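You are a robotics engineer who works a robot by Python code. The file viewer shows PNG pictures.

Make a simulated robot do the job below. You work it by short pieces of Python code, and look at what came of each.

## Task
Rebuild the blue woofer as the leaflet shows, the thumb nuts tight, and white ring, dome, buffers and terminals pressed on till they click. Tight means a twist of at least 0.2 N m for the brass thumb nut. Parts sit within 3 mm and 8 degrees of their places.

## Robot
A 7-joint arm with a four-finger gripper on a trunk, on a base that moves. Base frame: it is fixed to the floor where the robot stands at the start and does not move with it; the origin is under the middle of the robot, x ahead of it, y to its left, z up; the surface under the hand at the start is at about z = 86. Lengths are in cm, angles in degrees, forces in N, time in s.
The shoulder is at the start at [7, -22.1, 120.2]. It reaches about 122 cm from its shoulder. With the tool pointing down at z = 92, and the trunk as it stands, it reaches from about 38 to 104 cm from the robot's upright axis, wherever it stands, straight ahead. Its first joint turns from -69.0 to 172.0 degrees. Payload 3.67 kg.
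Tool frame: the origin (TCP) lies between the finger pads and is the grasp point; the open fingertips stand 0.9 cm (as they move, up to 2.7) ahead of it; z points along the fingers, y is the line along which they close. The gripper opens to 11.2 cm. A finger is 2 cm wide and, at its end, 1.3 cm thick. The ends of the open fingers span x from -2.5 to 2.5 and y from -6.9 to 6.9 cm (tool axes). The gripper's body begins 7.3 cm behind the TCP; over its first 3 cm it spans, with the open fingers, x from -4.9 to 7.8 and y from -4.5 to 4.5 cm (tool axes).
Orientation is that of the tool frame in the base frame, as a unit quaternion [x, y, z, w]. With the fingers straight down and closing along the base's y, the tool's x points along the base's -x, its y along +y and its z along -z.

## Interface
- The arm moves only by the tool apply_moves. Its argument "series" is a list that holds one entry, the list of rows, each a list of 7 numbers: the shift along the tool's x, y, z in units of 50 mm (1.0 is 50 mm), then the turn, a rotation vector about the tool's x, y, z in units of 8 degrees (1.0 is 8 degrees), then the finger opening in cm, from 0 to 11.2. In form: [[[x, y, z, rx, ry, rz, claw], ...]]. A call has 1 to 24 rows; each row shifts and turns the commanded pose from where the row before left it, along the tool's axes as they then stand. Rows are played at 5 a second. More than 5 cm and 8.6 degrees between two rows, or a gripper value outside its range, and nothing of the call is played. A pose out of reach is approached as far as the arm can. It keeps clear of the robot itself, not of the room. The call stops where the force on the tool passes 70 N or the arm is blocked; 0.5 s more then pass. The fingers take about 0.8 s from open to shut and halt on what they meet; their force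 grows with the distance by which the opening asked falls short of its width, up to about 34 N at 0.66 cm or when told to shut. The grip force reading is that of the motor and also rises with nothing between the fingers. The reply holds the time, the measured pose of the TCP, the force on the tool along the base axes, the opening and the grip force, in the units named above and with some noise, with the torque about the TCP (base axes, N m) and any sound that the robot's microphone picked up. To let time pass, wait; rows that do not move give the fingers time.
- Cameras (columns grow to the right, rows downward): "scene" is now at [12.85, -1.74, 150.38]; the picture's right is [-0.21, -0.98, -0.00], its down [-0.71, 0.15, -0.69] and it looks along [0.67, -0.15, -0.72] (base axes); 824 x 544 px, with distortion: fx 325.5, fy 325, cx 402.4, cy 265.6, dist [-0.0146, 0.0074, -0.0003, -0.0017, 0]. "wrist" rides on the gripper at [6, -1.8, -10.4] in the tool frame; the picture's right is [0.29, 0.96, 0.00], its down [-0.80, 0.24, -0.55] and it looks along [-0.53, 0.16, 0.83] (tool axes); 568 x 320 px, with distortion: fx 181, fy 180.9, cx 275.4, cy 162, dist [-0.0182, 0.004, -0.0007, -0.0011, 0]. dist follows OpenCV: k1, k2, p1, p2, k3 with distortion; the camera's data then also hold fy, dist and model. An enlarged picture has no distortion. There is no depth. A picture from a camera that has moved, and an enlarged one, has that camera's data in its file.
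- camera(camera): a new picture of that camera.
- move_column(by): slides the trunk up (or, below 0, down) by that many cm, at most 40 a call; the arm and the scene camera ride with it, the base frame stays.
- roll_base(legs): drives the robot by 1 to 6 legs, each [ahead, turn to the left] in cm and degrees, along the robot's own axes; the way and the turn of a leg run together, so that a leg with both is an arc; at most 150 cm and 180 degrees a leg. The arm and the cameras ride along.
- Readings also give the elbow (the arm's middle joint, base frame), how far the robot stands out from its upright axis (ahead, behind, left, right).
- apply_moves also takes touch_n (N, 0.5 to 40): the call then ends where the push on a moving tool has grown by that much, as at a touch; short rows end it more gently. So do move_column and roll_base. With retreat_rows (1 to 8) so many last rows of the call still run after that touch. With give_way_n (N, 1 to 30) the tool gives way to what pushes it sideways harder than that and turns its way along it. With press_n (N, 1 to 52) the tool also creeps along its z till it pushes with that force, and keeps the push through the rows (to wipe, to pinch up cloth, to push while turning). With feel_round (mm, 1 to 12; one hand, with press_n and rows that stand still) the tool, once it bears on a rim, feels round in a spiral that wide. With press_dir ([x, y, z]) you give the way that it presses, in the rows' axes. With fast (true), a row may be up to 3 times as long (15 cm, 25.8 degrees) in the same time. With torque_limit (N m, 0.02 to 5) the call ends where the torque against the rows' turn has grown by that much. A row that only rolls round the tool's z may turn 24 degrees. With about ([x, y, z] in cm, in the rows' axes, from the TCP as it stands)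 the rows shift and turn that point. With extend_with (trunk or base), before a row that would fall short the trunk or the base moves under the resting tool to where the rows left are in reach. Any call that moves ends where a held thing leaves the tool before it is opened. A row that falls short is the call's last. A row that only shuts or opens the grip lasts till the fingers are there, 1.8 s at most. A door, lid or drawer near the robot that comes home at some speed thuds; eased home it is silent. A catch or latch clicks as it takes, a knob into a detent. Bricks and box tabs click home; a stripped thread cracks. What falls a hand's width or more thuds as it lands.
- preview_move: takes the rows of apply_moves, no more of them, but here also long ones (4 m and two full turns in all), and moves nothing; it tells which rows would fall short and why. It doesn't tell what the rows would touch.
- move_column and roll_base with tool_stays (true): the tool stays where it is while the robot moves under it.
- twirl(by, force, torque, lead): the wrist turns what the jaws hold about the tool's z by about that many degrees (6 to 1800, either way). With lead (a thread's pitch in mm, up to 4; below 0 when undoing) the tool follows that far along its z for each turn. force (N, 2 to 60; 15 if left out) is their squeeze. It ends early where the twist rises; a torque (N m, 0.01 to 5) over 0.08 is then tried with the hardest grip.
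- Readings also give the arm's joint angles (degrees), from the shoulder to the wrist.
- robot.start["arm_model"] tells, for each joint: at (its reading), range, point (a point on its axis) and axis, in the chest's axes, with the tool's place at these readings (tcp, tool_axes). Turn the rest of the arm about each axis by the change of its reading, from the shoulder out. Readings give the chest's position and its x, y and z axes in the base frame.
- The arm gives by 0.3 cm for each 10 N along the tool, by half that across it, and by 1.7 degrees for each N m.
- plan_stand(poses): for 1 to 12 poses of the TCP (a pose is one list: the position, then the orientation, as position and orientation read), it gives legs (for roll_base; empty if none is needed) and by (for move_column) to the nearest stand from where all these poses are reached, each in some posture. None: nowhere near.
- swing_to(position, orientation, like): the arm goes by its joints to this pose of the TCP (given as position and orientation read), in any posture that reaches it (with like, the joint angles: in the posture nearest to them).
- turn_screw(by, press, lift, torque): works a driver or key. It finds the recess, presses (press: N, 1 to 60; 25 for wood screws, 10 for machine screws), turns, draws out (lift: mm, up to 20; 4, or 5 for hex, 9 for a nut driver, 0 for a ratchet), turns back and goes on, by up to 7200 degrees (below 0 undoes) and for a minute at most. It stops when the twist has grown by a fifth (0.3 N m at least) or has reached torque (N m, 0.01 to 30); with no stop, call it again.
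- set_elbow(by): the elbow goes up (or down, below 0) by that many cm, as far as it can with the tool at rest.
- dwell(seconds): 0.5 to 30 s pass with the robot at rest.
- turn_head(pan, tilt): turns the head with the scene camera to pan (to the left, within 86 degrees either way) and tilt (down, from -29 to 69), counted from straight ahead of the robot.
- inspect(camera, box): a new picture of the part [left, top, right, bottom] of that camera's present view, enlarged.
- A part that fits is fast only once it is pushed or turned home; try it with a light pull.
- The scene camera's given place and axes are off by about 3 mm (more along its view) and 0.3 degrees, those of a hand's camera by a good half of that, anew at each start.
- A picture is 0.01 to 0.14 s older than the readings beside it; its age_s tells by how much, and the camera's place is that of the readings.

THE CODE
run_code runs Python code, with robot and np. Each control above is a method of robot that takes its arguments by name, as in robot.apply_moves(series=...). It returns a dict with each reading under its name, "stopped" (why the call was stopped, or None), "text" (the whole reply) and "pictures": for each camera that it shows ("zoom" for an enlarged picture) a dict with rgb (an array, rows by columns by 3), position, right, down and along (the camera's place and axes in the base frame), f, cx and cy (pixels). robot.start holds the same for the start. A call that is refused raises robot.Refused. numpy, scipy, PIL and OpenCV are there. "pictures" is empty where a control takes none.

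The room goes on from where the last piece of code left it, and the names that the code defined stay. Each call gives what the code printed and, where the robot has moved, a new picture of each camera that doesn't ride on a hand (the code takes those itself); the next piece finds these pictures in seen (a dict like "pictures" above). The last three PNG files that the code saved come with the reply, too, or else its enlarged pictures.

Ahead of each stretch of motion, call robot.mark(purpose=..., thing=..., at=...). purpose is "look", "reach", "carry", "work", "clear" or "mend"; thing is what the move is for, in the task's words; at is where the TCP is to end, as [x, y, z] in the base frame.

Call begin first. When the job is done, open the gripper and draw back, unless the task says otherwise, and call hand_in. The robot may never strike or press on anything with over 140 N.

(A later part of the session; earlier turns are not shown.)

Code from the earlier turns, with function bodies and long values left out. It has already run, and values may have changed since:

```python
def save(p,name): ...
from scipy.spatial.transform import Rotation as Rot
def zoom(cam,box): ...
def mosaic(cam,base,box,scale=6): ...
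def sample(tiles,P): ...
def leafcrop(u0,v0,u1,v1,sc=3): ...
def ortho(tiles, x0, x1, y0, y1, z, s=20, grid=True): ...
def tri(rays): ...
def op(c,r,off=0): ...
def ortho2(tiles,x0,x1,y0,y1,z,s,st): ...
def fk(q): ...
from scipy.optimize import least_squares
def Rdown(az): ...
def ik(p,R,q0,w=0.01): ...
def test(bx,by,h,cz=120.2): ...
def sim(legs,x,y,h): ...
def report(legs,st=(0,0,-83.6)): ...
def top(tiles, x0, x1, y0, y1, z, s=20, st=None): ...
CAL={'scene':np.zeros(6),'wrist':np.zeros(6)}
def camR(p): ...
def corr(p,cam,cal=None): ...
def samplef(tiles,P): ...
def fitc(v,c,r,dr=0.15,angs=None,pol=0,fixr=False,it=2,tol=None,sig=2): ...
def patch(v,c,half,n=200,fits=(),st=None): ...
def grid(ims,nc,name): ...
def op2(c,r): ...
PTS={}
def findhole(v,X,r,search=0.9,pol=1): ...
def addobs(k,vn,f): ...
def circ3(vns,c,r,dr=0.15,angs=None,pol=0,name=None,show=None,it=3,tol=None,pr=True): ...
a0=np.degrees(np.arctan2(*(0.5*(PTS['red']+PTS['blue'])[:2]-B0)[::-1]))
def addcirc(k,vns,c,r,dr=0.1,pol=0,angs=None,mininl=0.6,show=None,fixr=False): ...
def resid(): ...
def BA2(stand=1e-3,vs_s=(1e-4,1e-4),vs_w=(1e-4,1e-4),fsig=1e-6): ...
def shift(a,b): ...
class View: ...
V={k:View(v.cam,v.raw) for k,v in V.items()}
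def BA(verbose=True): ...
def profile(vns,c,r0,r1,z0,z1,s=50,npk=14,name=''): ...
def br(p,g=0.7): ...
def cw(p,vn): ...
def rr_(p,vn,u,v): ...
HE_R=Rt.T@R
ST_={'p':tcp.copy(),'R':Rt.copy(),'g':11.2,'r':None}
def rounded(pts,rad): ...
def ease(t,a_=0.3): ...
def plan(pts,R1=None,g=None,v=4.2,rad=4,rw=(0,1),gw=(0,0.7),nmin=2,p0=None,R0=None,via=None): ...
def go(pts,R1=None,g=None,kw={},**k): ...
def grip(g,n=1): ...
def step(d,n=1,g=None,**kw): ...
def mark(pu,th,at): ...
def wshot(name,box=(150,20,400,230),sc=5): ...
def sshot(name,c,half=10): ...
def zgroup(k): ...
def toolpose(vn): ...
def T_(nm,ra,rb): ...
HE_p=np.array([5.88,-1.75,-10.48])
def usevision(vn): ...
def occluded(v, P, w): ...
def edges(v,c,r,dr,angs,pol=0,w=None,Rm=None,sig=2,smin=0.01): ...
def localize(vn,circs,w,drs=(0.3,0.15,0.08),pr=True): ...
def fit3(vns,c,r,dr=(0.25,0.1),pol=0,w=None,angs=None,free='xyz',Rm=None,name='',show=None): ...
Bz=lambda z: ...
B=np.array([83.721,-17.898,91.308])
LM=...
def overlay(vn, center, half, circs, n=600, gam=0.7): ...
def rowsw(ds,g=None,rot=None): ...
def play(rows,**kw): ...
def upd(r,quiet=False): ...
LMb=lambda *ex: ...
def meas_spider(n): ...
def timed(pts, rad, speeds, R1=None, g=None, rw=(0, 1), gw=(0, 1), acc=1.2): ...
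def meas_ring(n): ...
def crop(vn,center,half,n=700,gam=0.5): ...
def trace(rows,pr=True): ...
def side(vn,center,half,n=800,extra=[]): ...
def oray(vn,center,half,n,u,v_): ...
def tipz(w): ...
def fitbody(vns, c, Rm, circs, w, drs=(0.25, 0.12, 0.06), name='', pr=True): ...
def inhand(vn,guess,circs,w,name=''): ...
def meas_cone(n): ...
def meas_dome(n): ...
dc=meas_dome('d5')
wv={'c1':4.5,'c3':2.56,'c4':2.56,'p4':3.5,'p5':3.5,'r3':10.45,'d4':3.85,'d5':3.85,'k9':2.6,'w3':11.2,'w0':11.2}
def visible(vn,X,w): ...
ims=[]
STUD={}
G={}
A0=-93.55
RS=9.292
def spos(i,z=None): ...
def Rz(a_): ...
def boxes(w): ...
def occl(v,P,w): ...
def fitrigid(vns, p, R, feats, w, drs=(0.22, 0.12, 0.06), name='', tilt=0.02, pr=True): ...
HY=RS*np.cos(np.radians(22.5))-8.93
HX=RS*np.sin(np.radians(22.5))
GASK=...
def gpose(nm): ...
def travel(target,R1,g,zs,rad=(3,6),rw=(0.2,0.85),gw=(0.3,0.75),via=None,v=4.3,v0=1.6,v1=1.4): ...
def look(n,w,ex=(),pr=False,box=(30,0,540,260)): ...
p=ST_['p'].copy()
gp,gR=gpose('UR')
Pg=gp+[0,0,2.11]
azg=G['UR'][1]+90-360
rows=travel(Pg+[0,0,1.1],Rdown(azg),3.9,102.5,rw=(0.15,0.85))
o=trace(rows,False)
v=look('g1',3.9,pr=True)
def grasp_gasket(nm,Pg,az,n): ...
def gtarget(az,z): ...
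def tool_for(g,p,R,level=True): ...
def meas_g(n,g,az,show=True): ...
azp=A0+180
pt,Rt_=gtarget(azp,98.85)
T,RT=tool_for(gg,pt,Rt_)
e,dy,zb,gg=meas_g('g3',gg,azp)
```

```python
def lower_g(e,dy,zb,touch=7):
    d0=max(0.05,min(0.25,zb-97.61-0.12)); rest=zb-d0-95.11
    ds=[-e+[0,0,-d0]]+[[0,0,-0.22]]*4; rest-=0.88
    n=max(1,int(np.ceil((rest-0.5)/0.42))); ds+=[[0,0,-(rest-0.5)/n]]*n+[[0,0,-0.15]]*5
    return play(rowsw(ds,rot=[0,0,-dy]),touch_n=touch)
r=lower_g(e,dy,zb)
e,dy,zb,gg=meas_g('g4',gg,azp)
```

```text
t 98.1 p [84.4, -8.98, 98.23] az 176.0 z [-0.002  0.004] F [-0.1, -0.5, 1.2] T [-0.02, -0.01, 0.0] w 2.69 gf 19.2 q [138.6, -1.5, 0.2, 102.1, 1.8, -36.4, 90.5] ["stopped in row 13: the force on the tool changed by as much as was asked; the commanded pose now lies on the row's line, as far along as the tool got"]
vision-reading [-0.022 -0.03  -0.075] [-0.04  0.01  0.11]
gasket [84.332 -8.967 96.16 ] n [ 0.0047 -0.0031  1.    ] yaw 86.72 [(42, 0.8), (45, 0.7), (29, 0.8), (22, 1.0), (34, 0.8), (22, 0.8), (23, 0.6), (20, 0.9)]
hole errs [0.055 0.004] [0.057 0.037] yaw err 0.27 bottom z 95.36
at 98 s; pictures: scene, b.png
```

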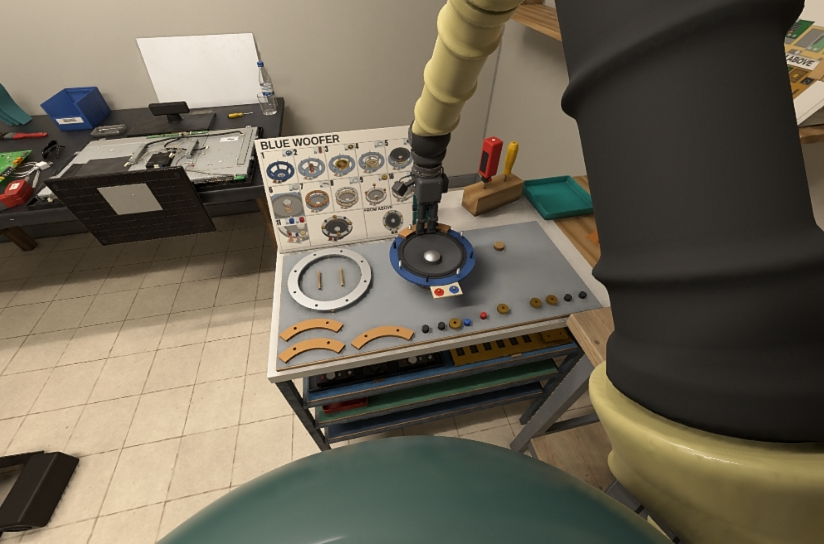

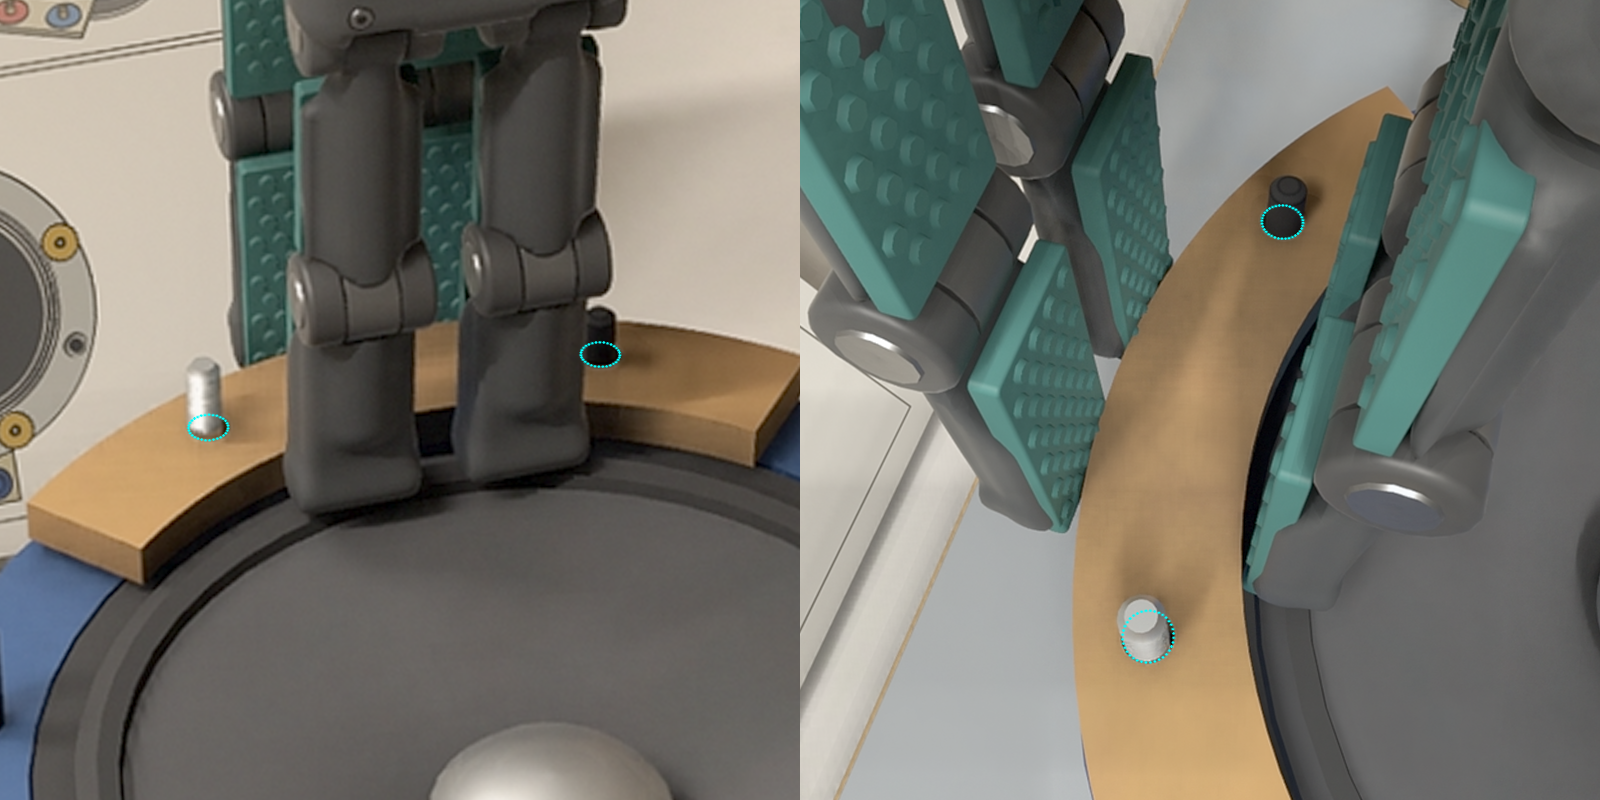

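```python
def next_gasket(nm,az,n,via=None,w=3.9,bias=0.0):
    global Pg
    p=ST_['p'].copy(); mark('clear','gasket',[p[0],p[1],102]); grip(3.5)
    gp,gR=gpose(nm); Pg=gp+[0,0,2.18]-bias*gR[:,0]
    mark('reach','gasket',Pg)
    rows=travel(Pg+[0,0,1.1],Rdown(az),w,102.5,rad=(2.2,6),rw=(0.17,0.92),via=via); o=trace(rows,False)
    assert all((z>98.1) or i<3 or (a_>11.5) for i,(z,a_,b_) in enumerate(o)),o; print(len(rows))
    r=play(rows); v=look(n,w); print(ST_['p']-Pg); return v
def check_seated(az,vn):
    pt,Rt_=gtarget(az,95.91); return fitrigid([vn],pt,Rt_,[(f[0],f[1],f[2],f[3],f[4]) for f in GASK[2:]],None,drs=(0.15,0.06),name='seated? expected %s'%pt.round(2))
azg=G['LR'][1]+90-360
v=next_gasket('LR',azg,'g5')
sshot('t',Bz(96),11); save(zoom('scene',[375,205,495,295]),'c.png')
gg=grasp_gasket('LR',Pg,azg,'g6')
azp=A0; pt,Rt_=gtarget(azp,98.85); T,RT=tool_for(gg,pt,Rt_)
rows=travel(T,RT,None,103,rad=(4,2),rw=(0.12,0.94),via=180); print(len(rows))
def trace_g(rows,g):
    p,R=ST_['p'].copy(),ST_['R'].copy(); an=np.radians(np.arange(-44,45,4)); body=np.array([[r_*np.cos(a_)-8.93,r_*np.sin(a_),-0.8] for a_ in an for r_ in(7.98,10.3)])
    for q in rows:
        p=p+R@np.array(q[:3])*5; R=R@Rot.from_rotvec(np.radians(np.array(q[3:6])*8)).as_matrix(); X=p+(g[0]+body@g[1].T)@R.T
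        print(p.round(1),'az %.0f'%np.degrees(np.arctan2(R[1,0],R[0,0])),'bottom %.1f'%X[:,2].min(),'r %.1f'%np.linalg.norm(X[:,:2]-B[:2],axis=1).min())
trace_g(rows,gg); print(robot.preview_move(series=[[[float(x) for x in q] for q in rows[:24]]])['text'])
```

```text
t 98.9 p [84.33, -9.2, 98.03] az 176.0 z [-0.002  0.002] F [0.5, -0.5, -0.2] T [0.0, 0.02, 0.0] w 3.51 gf 0.1 q [138.6, -1.6, 0.2, 102.2, 1.8, -36.4, 90.6] ['mean force: [-0.38, 0.4, 0.78]']
13
t 102.5 p [67.34, -31.86, 91.49] az 176.1 z [-0.002 -0.004] F [0.1, 0.6, 0.2] T [-0.01, -0.01, 0.03] w 3.91 gf 0.1 q [145.6, -13.5, 16.3, 130.6, 7.7, -13.0, 104.3] []
vision-reading [-0.193  0.169  0.055] [-0.09  0.17 -0.27]
[-0.2802  0.2057  1.1815]
t 104.3 p [67.87, -31.91, 90.25] az 176.4 z [-0.002  0.002] F [0.0, 0.5, 0.1] T [0.0, 0.02, -0.02] w 2.67 gf 20.0 q [144.0, -13.6, 15.7, 130.8, 7.5, -11.0, 103.6] ['mean force: [0.26, -0.04, 0.38]']
vision-reading [ 0.128  0.052 -0.001] [0.07 0.15 0.07]
gasket [ 67.767 -31.872  88.208] n [-0.0008 -0.0172  0.9999] yaw 87.21 [(45, 1.0), (45, 1.0), (30, 1.0), (22, 1.0)]
in tool [0.059 0.029 2.078] [ 0.003 -0.016 -1.   ]
30
[ 67.8 -31.9  90.4] az 177 bottom 87.5 r 17.8
[ 67.8 -31.9  90.7] az 177 bottom 87.7 r 17.8
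[ 67.8 -31.9  91.1] az 177 bottom 88.1 r 17.8
[ 67.8 -31.9  91.6] az 177 bottom 88.7 r 17.8
[ 67.8 -31.9  92.3] az 180 bottom 89.4 r 17.6
[ 67.8 -31.9  93.1] az -174 bottom 90.2 r 16.9
[ 67.8 -31.9  94.1] az -166 bottom 91.1 r 16.1
[ 67.8 -31.9  95.1] az -158 bottom 92.2 r 15.3
[ 67.8 -31.9  96.3] az -149 bottom 93.4 r 14.7
[ 67.8 -31.9  97.6] az -141 bottom 94.7 r 14.3
[ 67.8 -31.9  99.1] az -133 bottom 96.1 r 14.0
[ 68.  -31.9 100.5] az -125 bottom 97.6 r 13.8
[ 68.6 -31.6 101.8] az -117 bottom 98.9 r 13.3
[ 69.7 -31.3 102.7] az -109 bottom 99.7 r 12.6
[ 71.1 -30.8 103. ] az -101 bottom 100.0 r 11.7
[ 72.4 -30.4 103. ] az -93 bottom 100.1 r 10.6
[ 73.8 -29.9 103. ] az -85 bottom 100.1 r 9.6
[ 75.2 -29.4 103. ] az -77 bottom 100.1 r 8.7
[ 76.6 -29.  103. ] az -69 bottom 100.1 r 7.9
[ 77.9 -28.5 103. ] az -61 bottom 100.1 r 7.3
[ 79.  -28.2 103. ] az -53 bottom 100.1 r 6.9
[ 80.  -27.8 103. ] az -45 bottom 100.0 r 6.7
[ 80.9 -27.5 103. ] az -37 bottom 100.0 r 6.6
[ 81.7 -27.2 103. ] az -29 bottom 100.0 r 6.7
[ 82.4 -27.  102.7] az -21 bottom 99.7 r 6.9
[ 82.8 -26.9 102.2] az -13 bottom 99.3 r 7.3
[ 83.  -26.8 101.7] az -7 bottom 98.8 r 7.8
[ 83.1 -26.8 101.3] az -4 bottom 98.4 r 8.0
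[ 83.1 -26.8 101. ] az -4 bottom 98.1 r 8.0
[ 83.1 -26.8 100.9] az -4 bottom 98.0 r 8.0
every row is in reach
at 104 s; pictures: scene, c.png
```

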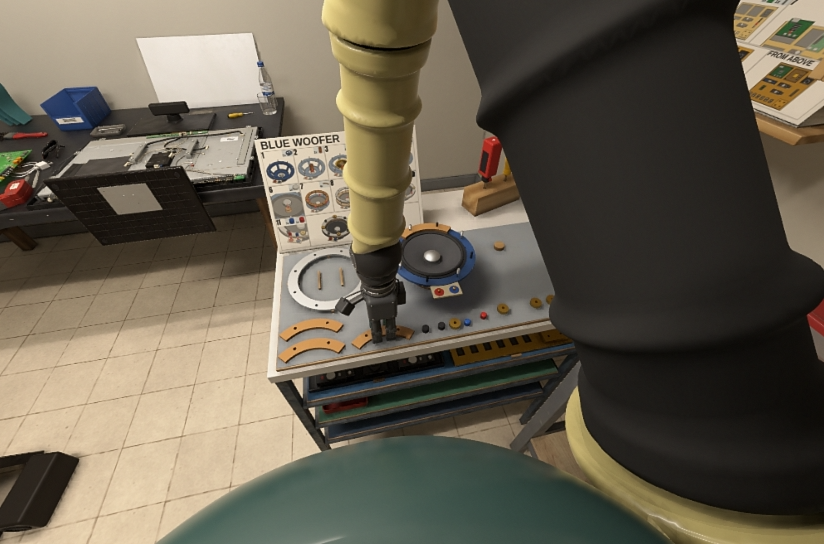

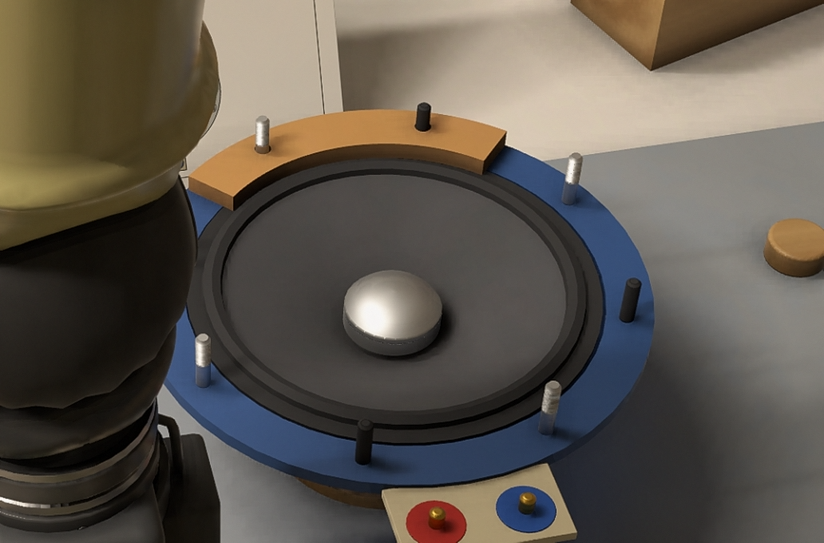

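```python
def travel(target,R1,g,zs,rad=(3,6),rw=(0.2,0.85),gw=(0.3,0.75),via=None,v=4.3,v0=1.6,v1=1.4,ea=0.12,mx=8.35):
    p0,R0,g0=ST_['p'],ST_['R'],ST_['g']; g=g0 if g is None else g; target=np.array(target,float)
    cv=rounded([p0,[p0[0],p0[1],max(zs,p0[2]+0.01)],[target[0],target[1],max(zs,target[2]+0.01)],target],list(rad)); sl=np.r_[0,np.cumsum(np.linalg.norm(np.diff(cv,axis=0),axis=1))]; L=sl[-1]
    s=np.linspace(0,L,2000); vv=np.minimum(np.minimum(v0+0.35*s,v1+0.35*(L-s)),v); vv=np.minimum(vv,np.sqrt(2*1.2*np.minimum(s,L-s))+0.05); t=np.r_[0,np.cumsum(np.diff(s)/(0.5*(vv[1:]+vv[:-1])))]
    rv=Rot.from_matrix(R1@R0.T).as_rotvec(); parts=None
    if via is not None:
        parts=Rot.from_matrix(R1@(Rz(via)@R0).T).as_rotvec(); via=via+np.degrees(parts[2]); parts=Rot.from_matrix(R1@(Rz(via)@R0).T).as_rotvec()
    ang=abs(via) if via is not None else np.degrees(np.linalg.norm(rv))
    for n in range(int(np.ceil(t[-1])),100):
        tt=np.arange(n+1)/n; si=np.interp(tt*t[-1],t,s); u_=ease((tt-rw[0])/(rw[1]-rw[0]),ea)
        if ang*np.diff(u_).max()<=mx: break
    P=np.stack([np.interp(si,sl,cv[:,k]) for k in range(3)],1)
    Rs=[(Rot.from_rotvec(rv*k).as_matrix()@R0 if via is None else Rot.from_rotvec(parts*k).as_matrix()@Rz(via*k)@R0) for k in u_]; Gs=g0+(g-g0)*np.clip((tt-gw[0])/(gw[1]-gw[0]),0,1)
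    return [list(np.r_[Rs[i].T@(P[i+1]-P[i])/5,np.degrees(Rot.from_matrix(Rs[i].T@Rs[i+1]).as_rotvec())/8,Gs[i+1]]) for i in range(n)]
rows=travel(T+[0,0,0.15],RT,None,103,rad=(4,2),rw=(0.07,1.0),via=180,ea=0.05,mx=8.55,v0=2.5); print(len(rows))
assert len(rows)<=24
r=play(rows)
e,dy,zb,gg=meas_g('g7',gg,azp)
```

```text
24
t 109.5 p [83.03, -26.92, 101.06] az -4.2 z [ 0.006 -0.   ] F [-0.9, 0.9, -0.4] T [0.02, -0.02, 0.0] w 2.67 gf 19.3 q [144.1, 34.3, 26.6, 127.5, -63.5, -48.9, -30.9] []
vision-reading [ 0.089 -0.158 -0.001] [-0.08 -0.03 -0.02]
gasket [ 83.246 -27.004  99.049] n [-0.0045  0.0187  0.9998] yaw -93.65 [(45, 1.0), (42, 0.9), (31, 1.0), (21, 1.0), (45, 0.9), (21, 1.0), (13, 1.0)]
hole errs [ 0.082 -0.214] [ 0.082 -0.202] yaw err -0.10 bottom z 98.25
at 110 s; pictures: scene, b.png
```

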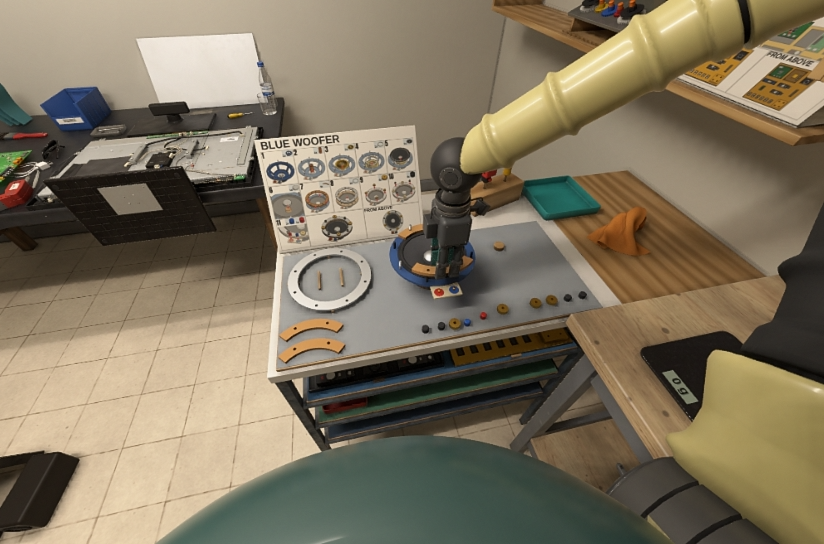

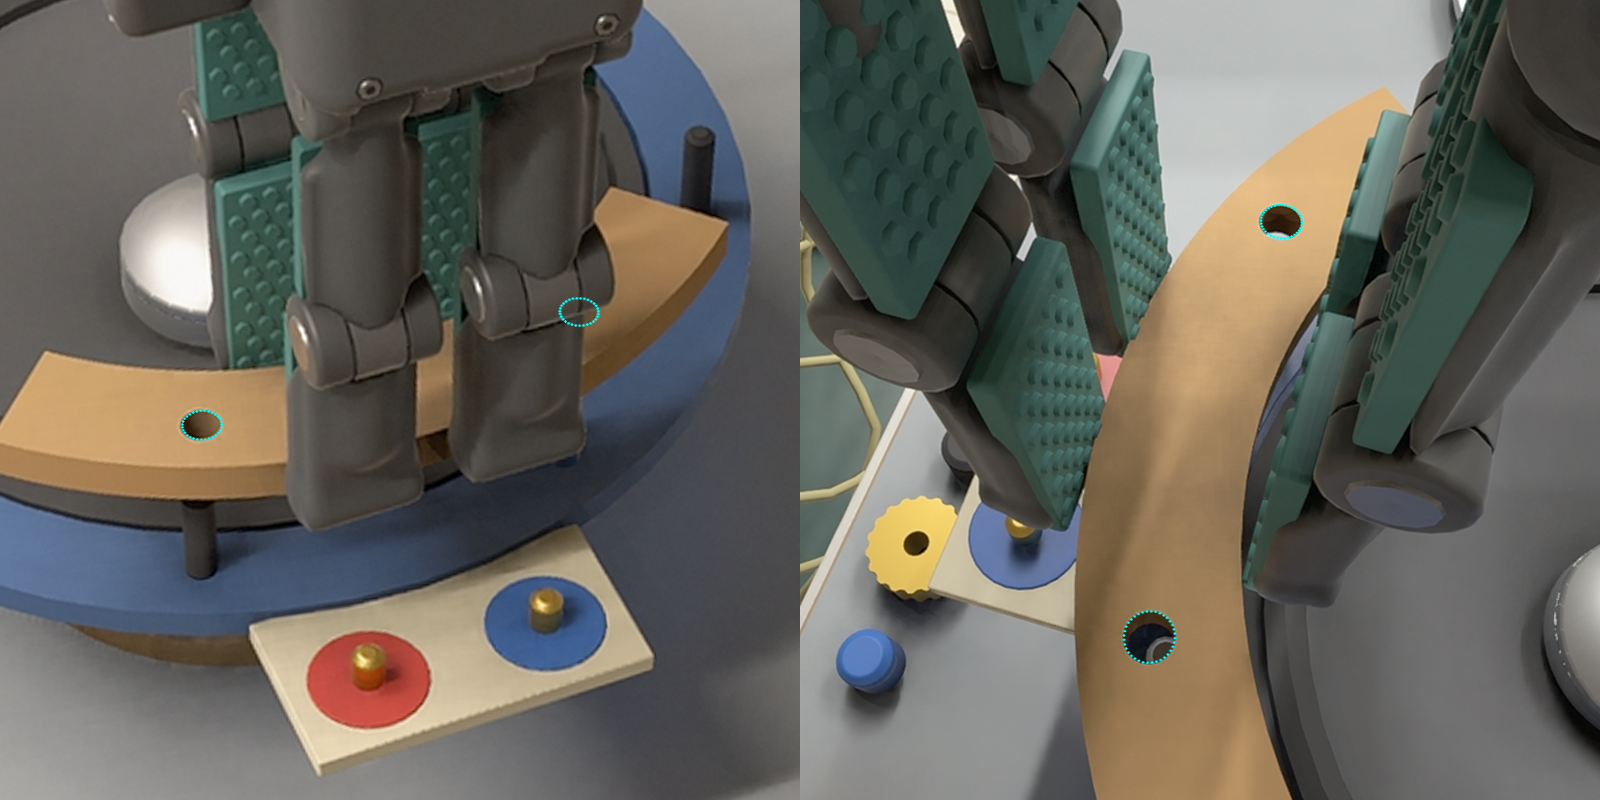

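```python
def align_g(e,dy,zb,n):
    # large offsets are taken out on the way to just above the stud, then measured once more
    if np.linalg.norm(e)>0.13 and zb>97.9:
        d=-e+[0,0,-(zb-97.85)]; play(rowsw([d*0.6,d*0.4],rot=[0,0,-dy])); return meas_g(n,gg,azp,show=False)
    return e,dy,zb,gg
e,dy,zb,gg=align_g(e,dy,zb,'g8')
r=lower_g(e,dy,zb)
e,dy,zb,gg=meas_g('g9',gg,azp); print(r['elbow'])
```

```text
t 110.2 p [83.06, -26.73, 100.8] az -4.2 z [ 0.006 -0.   ] F [-0.3, -0.2, 0.2] T [-0.03, 0.0, -0.01] w 2.67 gf 19.5 q [143.7, 34.0, 26.5, 127.3, -63.7, -48.5, -30.7] []
vision-reading [0.056 0.009 0.033] [ 0.01  0.09 -0.03]
gasket [ 83.202 -26.777  98.7  ] n [-0.0033  0.0187  0.9998] yaw -93.60 [(45, 1.0), (41, 0.9), (31, 1.0), (21, 1.0), (45, 0.8), (21, 1.0), (13, 1.0)]
hole errs [0.037 0.016] [0.037 0.022] yaw err -0.05 bottom z 97.90
t 113.5 p [82.96, -26.8, 98.14] az -4.2 z [0.006 0.002] F [2.6, -1.8, 1.9] T [0.01, 0.01, 0.02] w 2.67 gf 19.9 q [141.2, 32.9, 25.6, 127.4, -66.4, -45.9, -28.7] ["stopped in row 13: the force on the tool changed by as much as was asked; the commanded pose now lies on the row's line, as far along as the tool got"]
vision-reading [ 0.081  0.064 -0.045] [0.   0.15 0.02]
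gasket [ 83.126 -26.758  96.084] n [-0.0085  0.0127  0.9999] yaw -93.56 [(44, 0.7), (45, 0.6), (31, 0.9), (22, 1.0), (41, 0.8), (21, 1.0), (13, 0.9)]
hole errs [-0.036  0.043] [-0.035  0.043] yaw err -0.01 bottom z 95.28
[110.48, -48.83, 152.71]
at 114 s; pictures: scene, b.png
```

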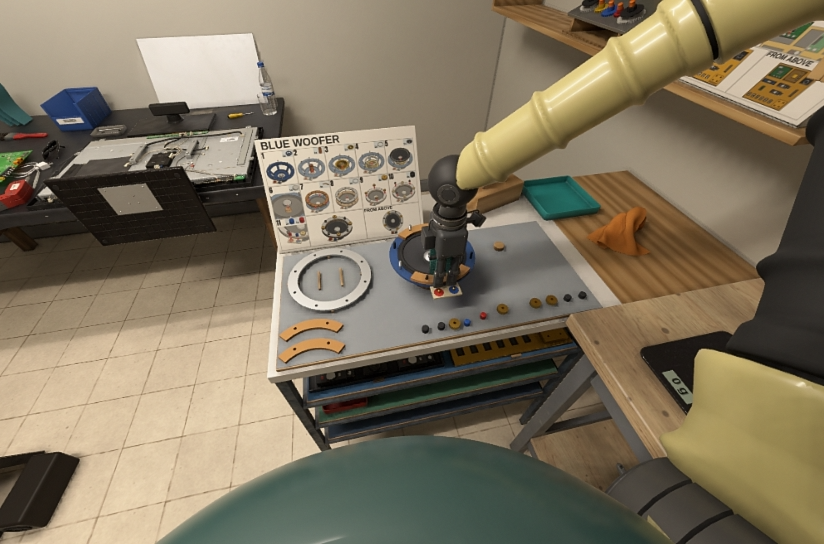

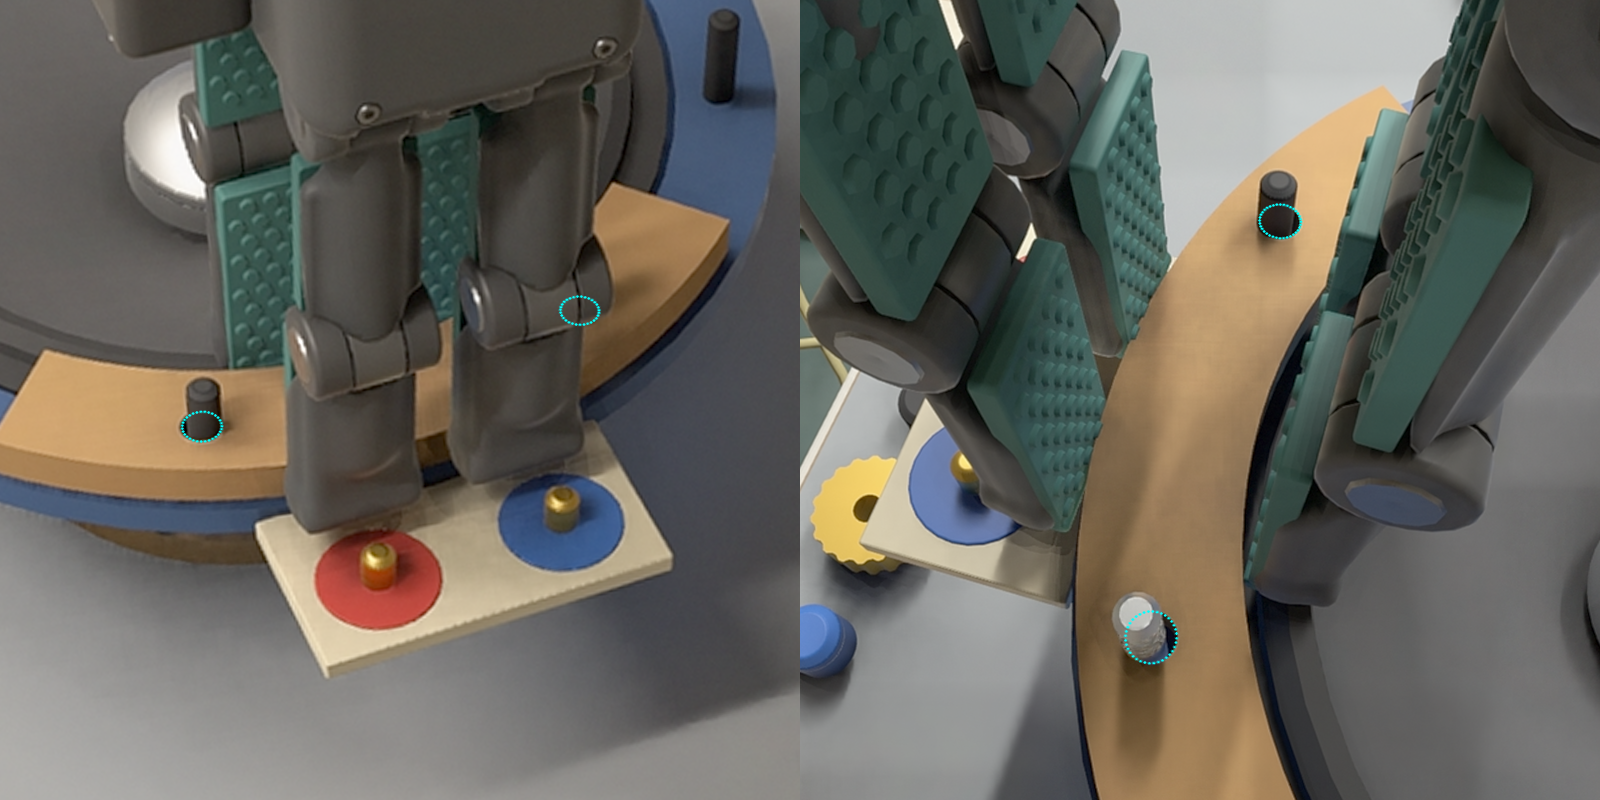

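```python
def next_gasket(nm,az,n,via=None,w=3.9,bias=0.0,rel=3.5):
    global Pg
    p=ST_['p'].copy(); mark('clear','gasket',[p[0],p[1],102]); grip(rel)
    gp,gR=gpose(nm); Pg=gp+[0,0,2.18]-bias*gR[:,0]
    mark('reach','gasket',Pg)
    rows=travel(Pg+[0,0,1.1],Rdown(az),w,102.5,rad=(2.2,6),rw=(0.17,0.92),via=via); o=trace(rows,False)
    assert all((z>98.1) or i<3 or (a_>11.5) for i,(z,a_,b_) in enumerate(o)),o; print(len(rows))
    r=play(rows); v=look(n,w); print(ST_['p']-Pg); return v
azg=G['LL'][1]-90
v=next_gasket('LL',azg,'g10',rel=3.15)
sshot('t',Bz(96),11); save(zoom('scene',[375,205,495,295]),'c.png'); save(v.full,'a.png')
assert np.linalg.norm((ST_['p']-Pg)[:2])<0.5
gg=grasp_gasket('LL',Pg,azg,'g11')
azp=A0+90; pt,Rt_=gtarget(azp,99.0); T,RT=tool_for(gg,pt,Rt_)
mark('carry','gasket',T-[0,0,2.9])
rows=travel(T,RT,None,103,rad=(7,2),rw=(0.15,0.85)); print(len(rows))
r=play(rows)
e,dy,zb,gg=meas_g('g12',gg,azp)
```

```text
t 114.3 p [83.0, -26.68, 98.26] az -4.2 z [0.006 0.002] F [0.1, -0.1, 1.1] T [0.02, 0.02, -0.01] w 3.13 gf 0.1 q [141.2, 32.9, 25.7, 127.4, -66.4, -45.8, -28.7] ['mean force: [0.73, -0.36, 1.23]']
14
t 117.6 p [52.53, -31.18, 91.4] az -3.2 z [ 0.002 -0.008] F [-0.3, -0.4, -0.1] T [0.0, 0.01, 0.01] w 3.92 gf 0.0 q [131.9, -2.4, 41.4, 121.1, -59.2, -33.0, -3.4] []
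vision-reading [0.012 0.016 0.067] [-0.19  0.05  0.12]
[ 0.0299 -0.0246  1.1667]
t 119.4 p [52.52, -30.96, 90.08] az -3.8 z [ 0. -0.] F [1.2, -0.2, 1.1] T [-0.02, 0.04, 0.0] w 2.7 gf 19.8 q [131.5, -3.7, 40.0, 120.9, -60.1, -31.2, -2.2] ['mean force: [0.16, -0.38, 0.16]']
vision-reading [ 0.114  0.119 -0.068] [ 0.1  -0.03 -0.03]
gasket [ 52.532 -30.838  88.213] n [-0.0149 -0.0182  0.9997] yaw 86.81 [(45, 1.0), (45, 1.0), (22, 1.0), (29, 0.9)]
in tool [-0.072 -0.054  1.954] [-0.013  0.017 -1.   ]
18
t 123.6 p [92.42, -18.67, 100.86] az -94.1 z [0.003 0.003] F [0.1, 0.2, 0.0] T [-0.02, 0.05, 0.01] w 2.7 gf 20.2 q [146.9, 22.4, 8.1, 115.2, -39.1, -38.8, 27.7] []
vision-reading [-0.197 -0.1    0.029] [ 0.06 -0.04 -0.08]
gasket [ 92.392 -18.58   98.954] n [-0.0053  0.0047  1.    ] yaw -3.76 [(45, 0.9), (45, 1.0), (22, 1.0), (28, 0.9), (45, 1.0), (18, 0.9), (15, 0.9)]
hole errs [-0.224 -0.133] [-0.25  -0.131] yaw err -0.21 bottom z 98.15
at 124 s; pictures: scene, c.png, a.png, b.png
```

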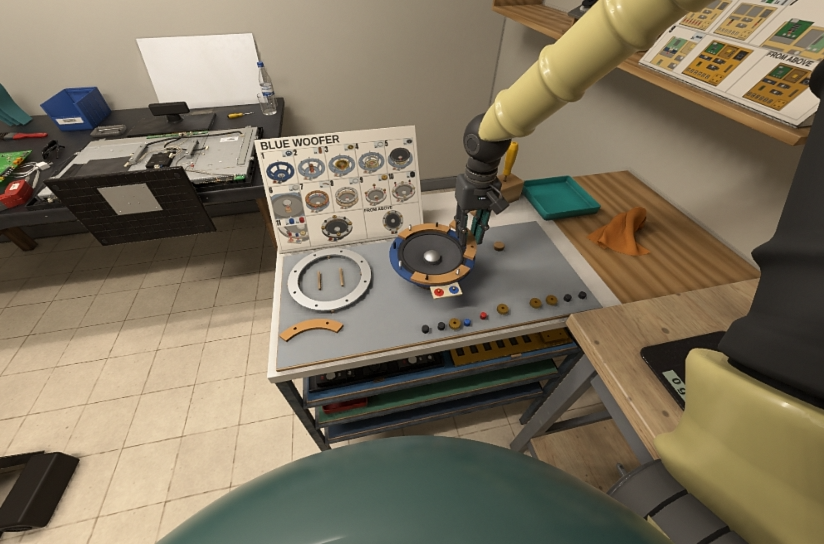

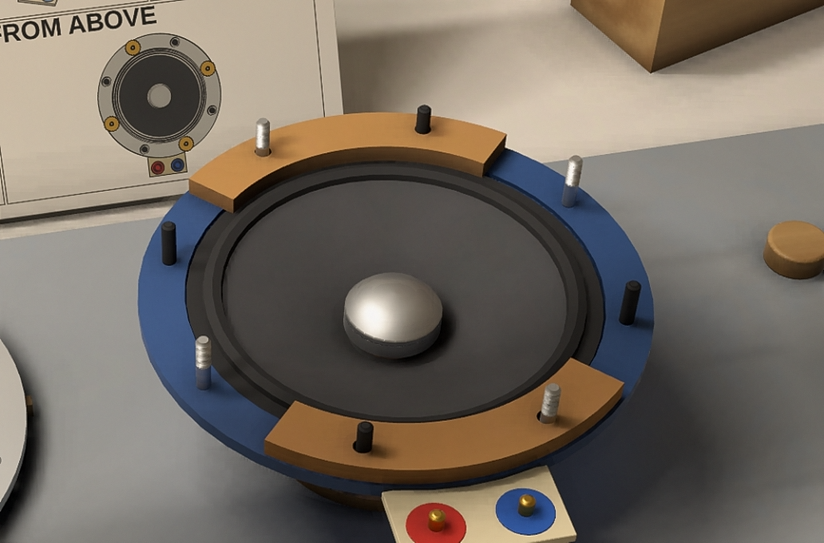

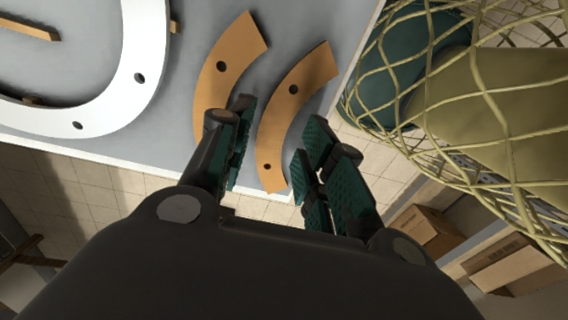

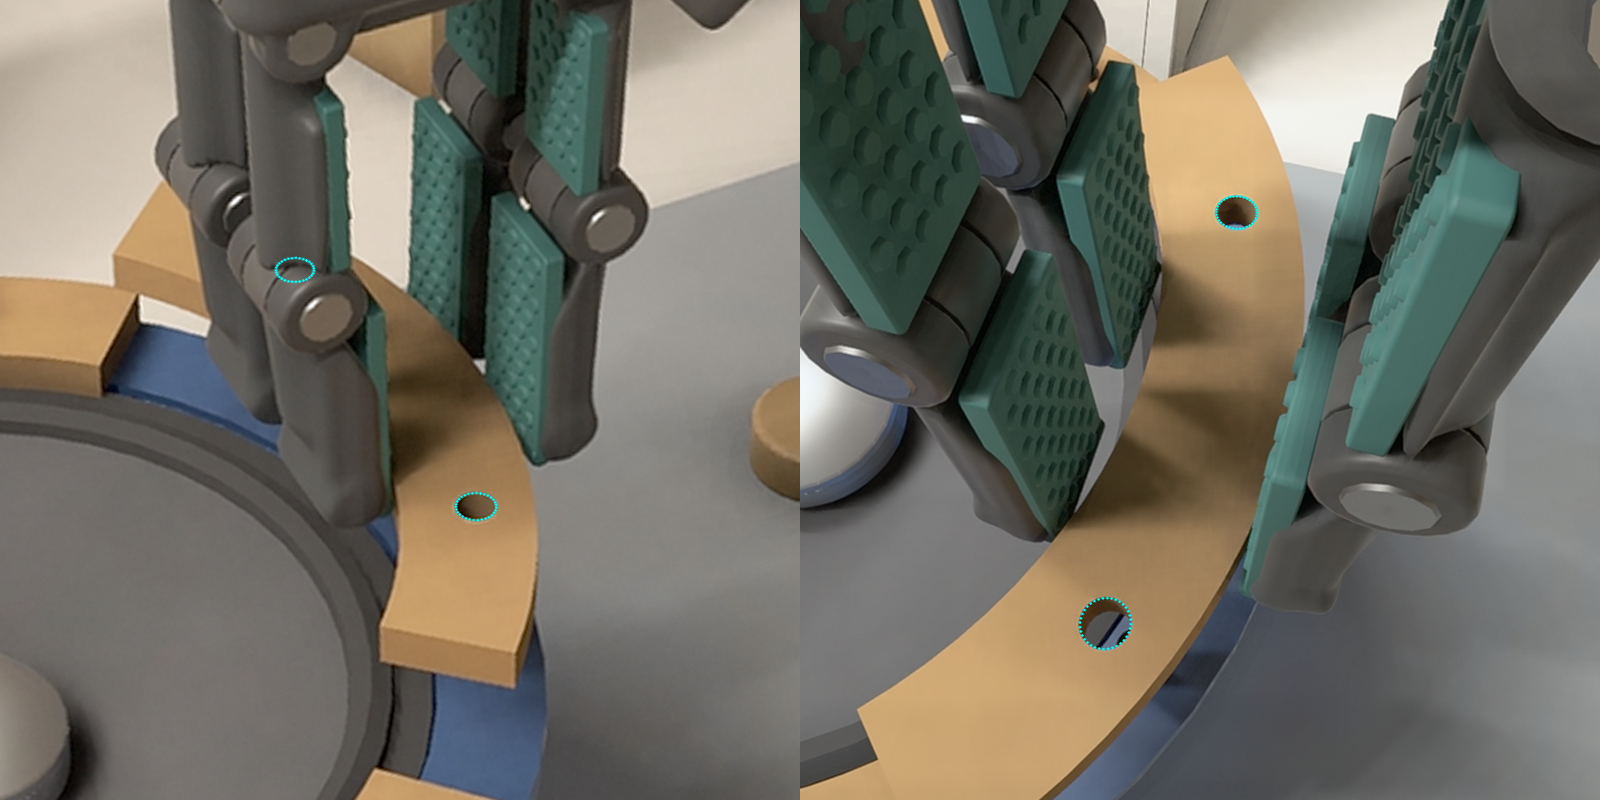

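```python
def localize(vn,circs,w,drs=(0.3,0.15,0.08),pr=True):
    v=V[vn]; Rn=camR(v.raw[0]); Pn=np.array(v.raw[0]['position'])
    for dr in drs:
        E=[]
        for ci in circs:
            c,r,pol=ci[:3]; an=ci[3] if len(ci)>3 else np.arange(0,360,max(3,min(15,20/r)))
            if r<0.25 and dr>0.1: continue
            E.append((np.array(c),r,edges(v,c,r,min(dr,0.7*r),an,pol,w)[0]))
        def f(dv,raw=False):
            c=CAL['wrist']+dv; o=Pn+Rn@c[:3]; R=Rn@Rot.from_rotvec(np.radians(c[3:])).as_matrix(); out=[]
            for cc_,r,d in E:
                dd=d@R.T; X=o+dd*((cc_[2]-o[2])/dd[:,2])[:,None]; out.append(np.linalg.norm(X[:,:2]-cc_[:2],axis=1)-r)
            if raw: return out
            return np.r_[np.concatenate(out)/0.015,dv/np.repeat((0.1,0.1),3)]
        x=least_squares(f,v.dv,loss='soft_l1',f_scale=1).x; s=least_squares(f,x,loss='cauchy',f_scale=1.5); v.dv=s.x
    out=f(s.x,True); sd=np.sqrt(np.diag(np.linalg.inv(s.jac.T@s.jac))); al=np.concatenate(out)
    print(vn,'dv',s.x.round(2),'sd %.3f %.3f'%(sd[:3].max(),sd[3:].max()),'inl %d/%d'%((abs(al)<0.03).sum(),len(al)),[(round(float(r),2),len(o_),round(float(np.median(o_)),3),round(float(np.mean(abs(o_)<0.03)),1)) for (c,r,_),o_ in zip(E,out) if len(o_)>3] if pr else '')
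LM.pop('recess'); LM['flange']=(Bz(95.106),10.371,0,np.arange(135,219,3))
def seated_lm(nm,az,vns):
    pt,Rt_=gtarget(az,95.91); p1,R1=fitrigid(vns,pt,Rt_,GASK[2:]+[(f[0],f[1],f[2],f[3],0.3) for f in GASK[:2]],None,drs=(0.15,0.06),tilt=0.003,name=nm+' expected %s'%pt.round(2)); return p1,R1
e,dy,zb,gg=align_g(e,dy,zb,'g13')
r=lower_g(e,dy,zb)
e,dy,zb,gg=meas_g('g14',gg,azp)
```

```text
t 124.4 p [92.5, -18.48, 100.72] az -93.6 z [0.003 0.003] F [-0.4, -0.1, -0.1] T [-0.01, 0.02, 0.02] w 2.7 gf 20.0 q [146.5, 22.6, 8.1, 114.8, -39.3, -38.8, 27.1] []
g13 dv [-0.11  0.15 -0.09  0.14  0.12 -0.05] sd 0.008 0.010 inl 372/608 
vision-reading [-0.017  0.15   0.002] [-0.12  0.01  0.31]
gasket [ 92.582 -18.272  98.595] n [-0.0008 -0.0083  1.    ] yaw -3.18 [(45, 1.0), (45, 0.8), (23, 1.0), (28, 0.9), (45, 0.8), (18, 0.8), (15, 0.7)]
hole errs [-0.074  0.185] [-0.028  0.182] yaw err 0.37 bottom z 97.79
t 125.6 p [92.67, -18.81, 100.38] az -94.1 z [0.003 0.003] F [-0.3, 0.1, 0.0] T [0.03, 0.0, -0.01] w 2.7 gf 20.2 q [146.6, 22.5, 7.7, 115.2, -39.2, -38.2, 27.4] ["stopped in row 3: the force on the tool changed by as much as was asked; the commanded pose now lies on the row's line, as far along as the tool got"]
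g14 dv [-0.06  0.    0.1   0.08  0.04 -0.11] sd 0.006 0.010 inl 373/597 
vision-reading [-0.007  0.159  0.046] [-0.06  0.11  0.02]
gasket [ 92.72  -18.57   98.401] n [-0.0084 -0.0017  1.    ] yaw -3.68 [(45, 1.0), (45, 0.9), (22, 1.0), (28, 1.0), (45, 0.6), (17, 0.7), (15, 0.9)]
hole errs [ 0.101 -0.117] [ 0.085 -0.116] yaw err -0.13 bottom z 97.60
at 126 s; pictures: scene, b.png
```

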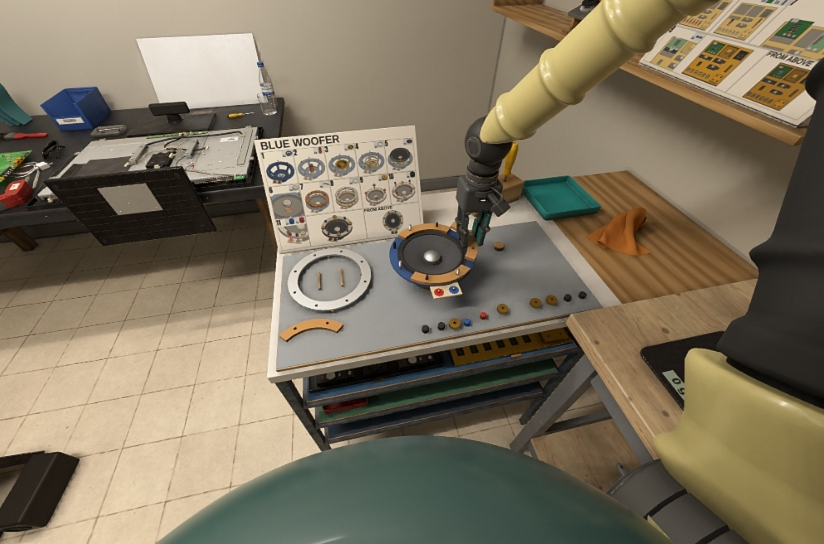

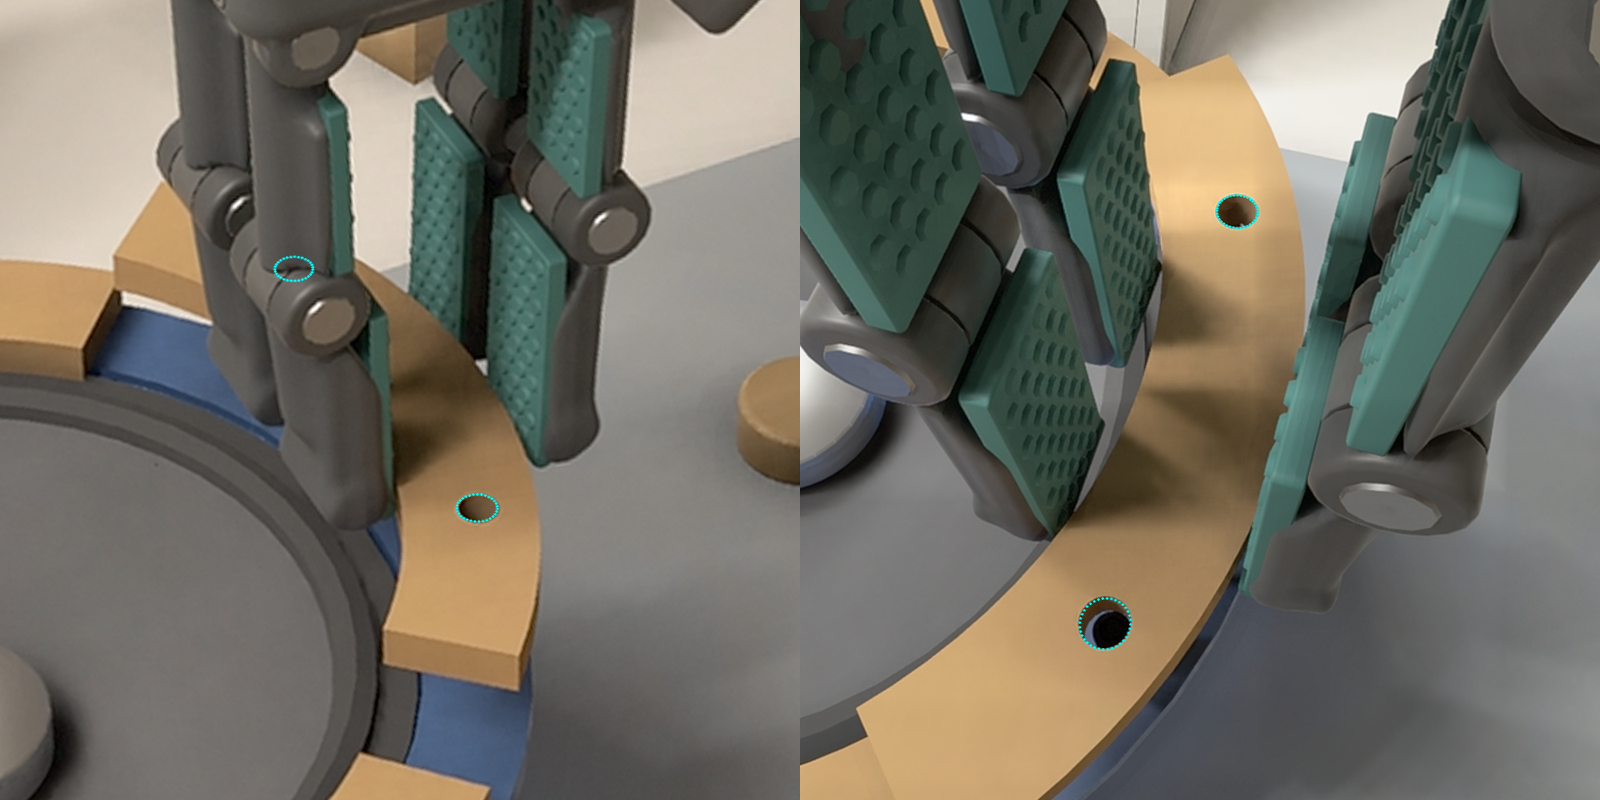

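```python
r=play(rowsw([-0.6*e+[0,0,0.0]]))
e,dy,zb,gg=meas_g('g15',gg,azp,show=False)
if np.linalg.norm(e)<0.12:
    r=lower_g(e*0.5,0,zb,touch=9)
    e,dy,zb,gg=meas_g('g16',gg,azp)
```

```text
t 126.1 p [92.69, -18.58, 100.47] az -94.1 z [0.001 0.001] F [-0.5, -0.3, -0.1] T [0.02, -0.01, -0.02] w 2.7 gf 20.4 q [146.5, 22.5, 7.8, 115.0, -39.1, -38.5, 27.3] []
g15 dv [ 0.03  0.06  0.02  0.    0.09 -0.04] sd 0.006 0.010 inl 405/616 
vision-reading [-0.016 -0.017  0.056] [-0.02  0.02 -0.05]
gasket [ 92.674 -18.515  98.489] n [-0.0051  0.005   1.    ] yaw -3.74 [(45, 1.0), (45, 1.0), (22, 1.0), (28, 1.0), (45, 1.0), (18, 0.9), (15, 0.9)]
hole errs [ 0.056 -0.067] [ 0.033 -0.066] yaw err -0.19 bottom z 97.69
t 129.4 p [92.8, -18.51, 98.03] az -94.1 z [0.    0.003] F [0.7, 0.1, 1.6] T [-0.07, 0.06, -0.02] w 2.7 gf 20.6 q [144.3, 21.8, 7.2, 115.0, -39.5, -35.9, 27.6] ["stopped in row 13: the force on the tool changed by as much as was asked; the commanded pose now lies on the row's line, as far along as the tool got"]
g16 dv [-0.11  0.21  0.04  0.21  0.13 -0.25] sd 0.006 0.011 inl 322/565 
vision-reading [-0.104  0.154  0.135] [-0.25 -0.03  0.26]
gasket [ 92.758 -18.295  96.206] n [-0.0251  0.0191  0.9995] yaw -3.35 [(45, 0.6), (45, 0.8), (22, 1.0), (28, 1.0), (39, 0.4), (18, 0.4), (15, 0.5)]
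hole errs [0.134 0.14 ] [0.155 0.14 ] yaw err 0.20 bottom z 95.41
at 129 s; pictures: scene, b.png
```

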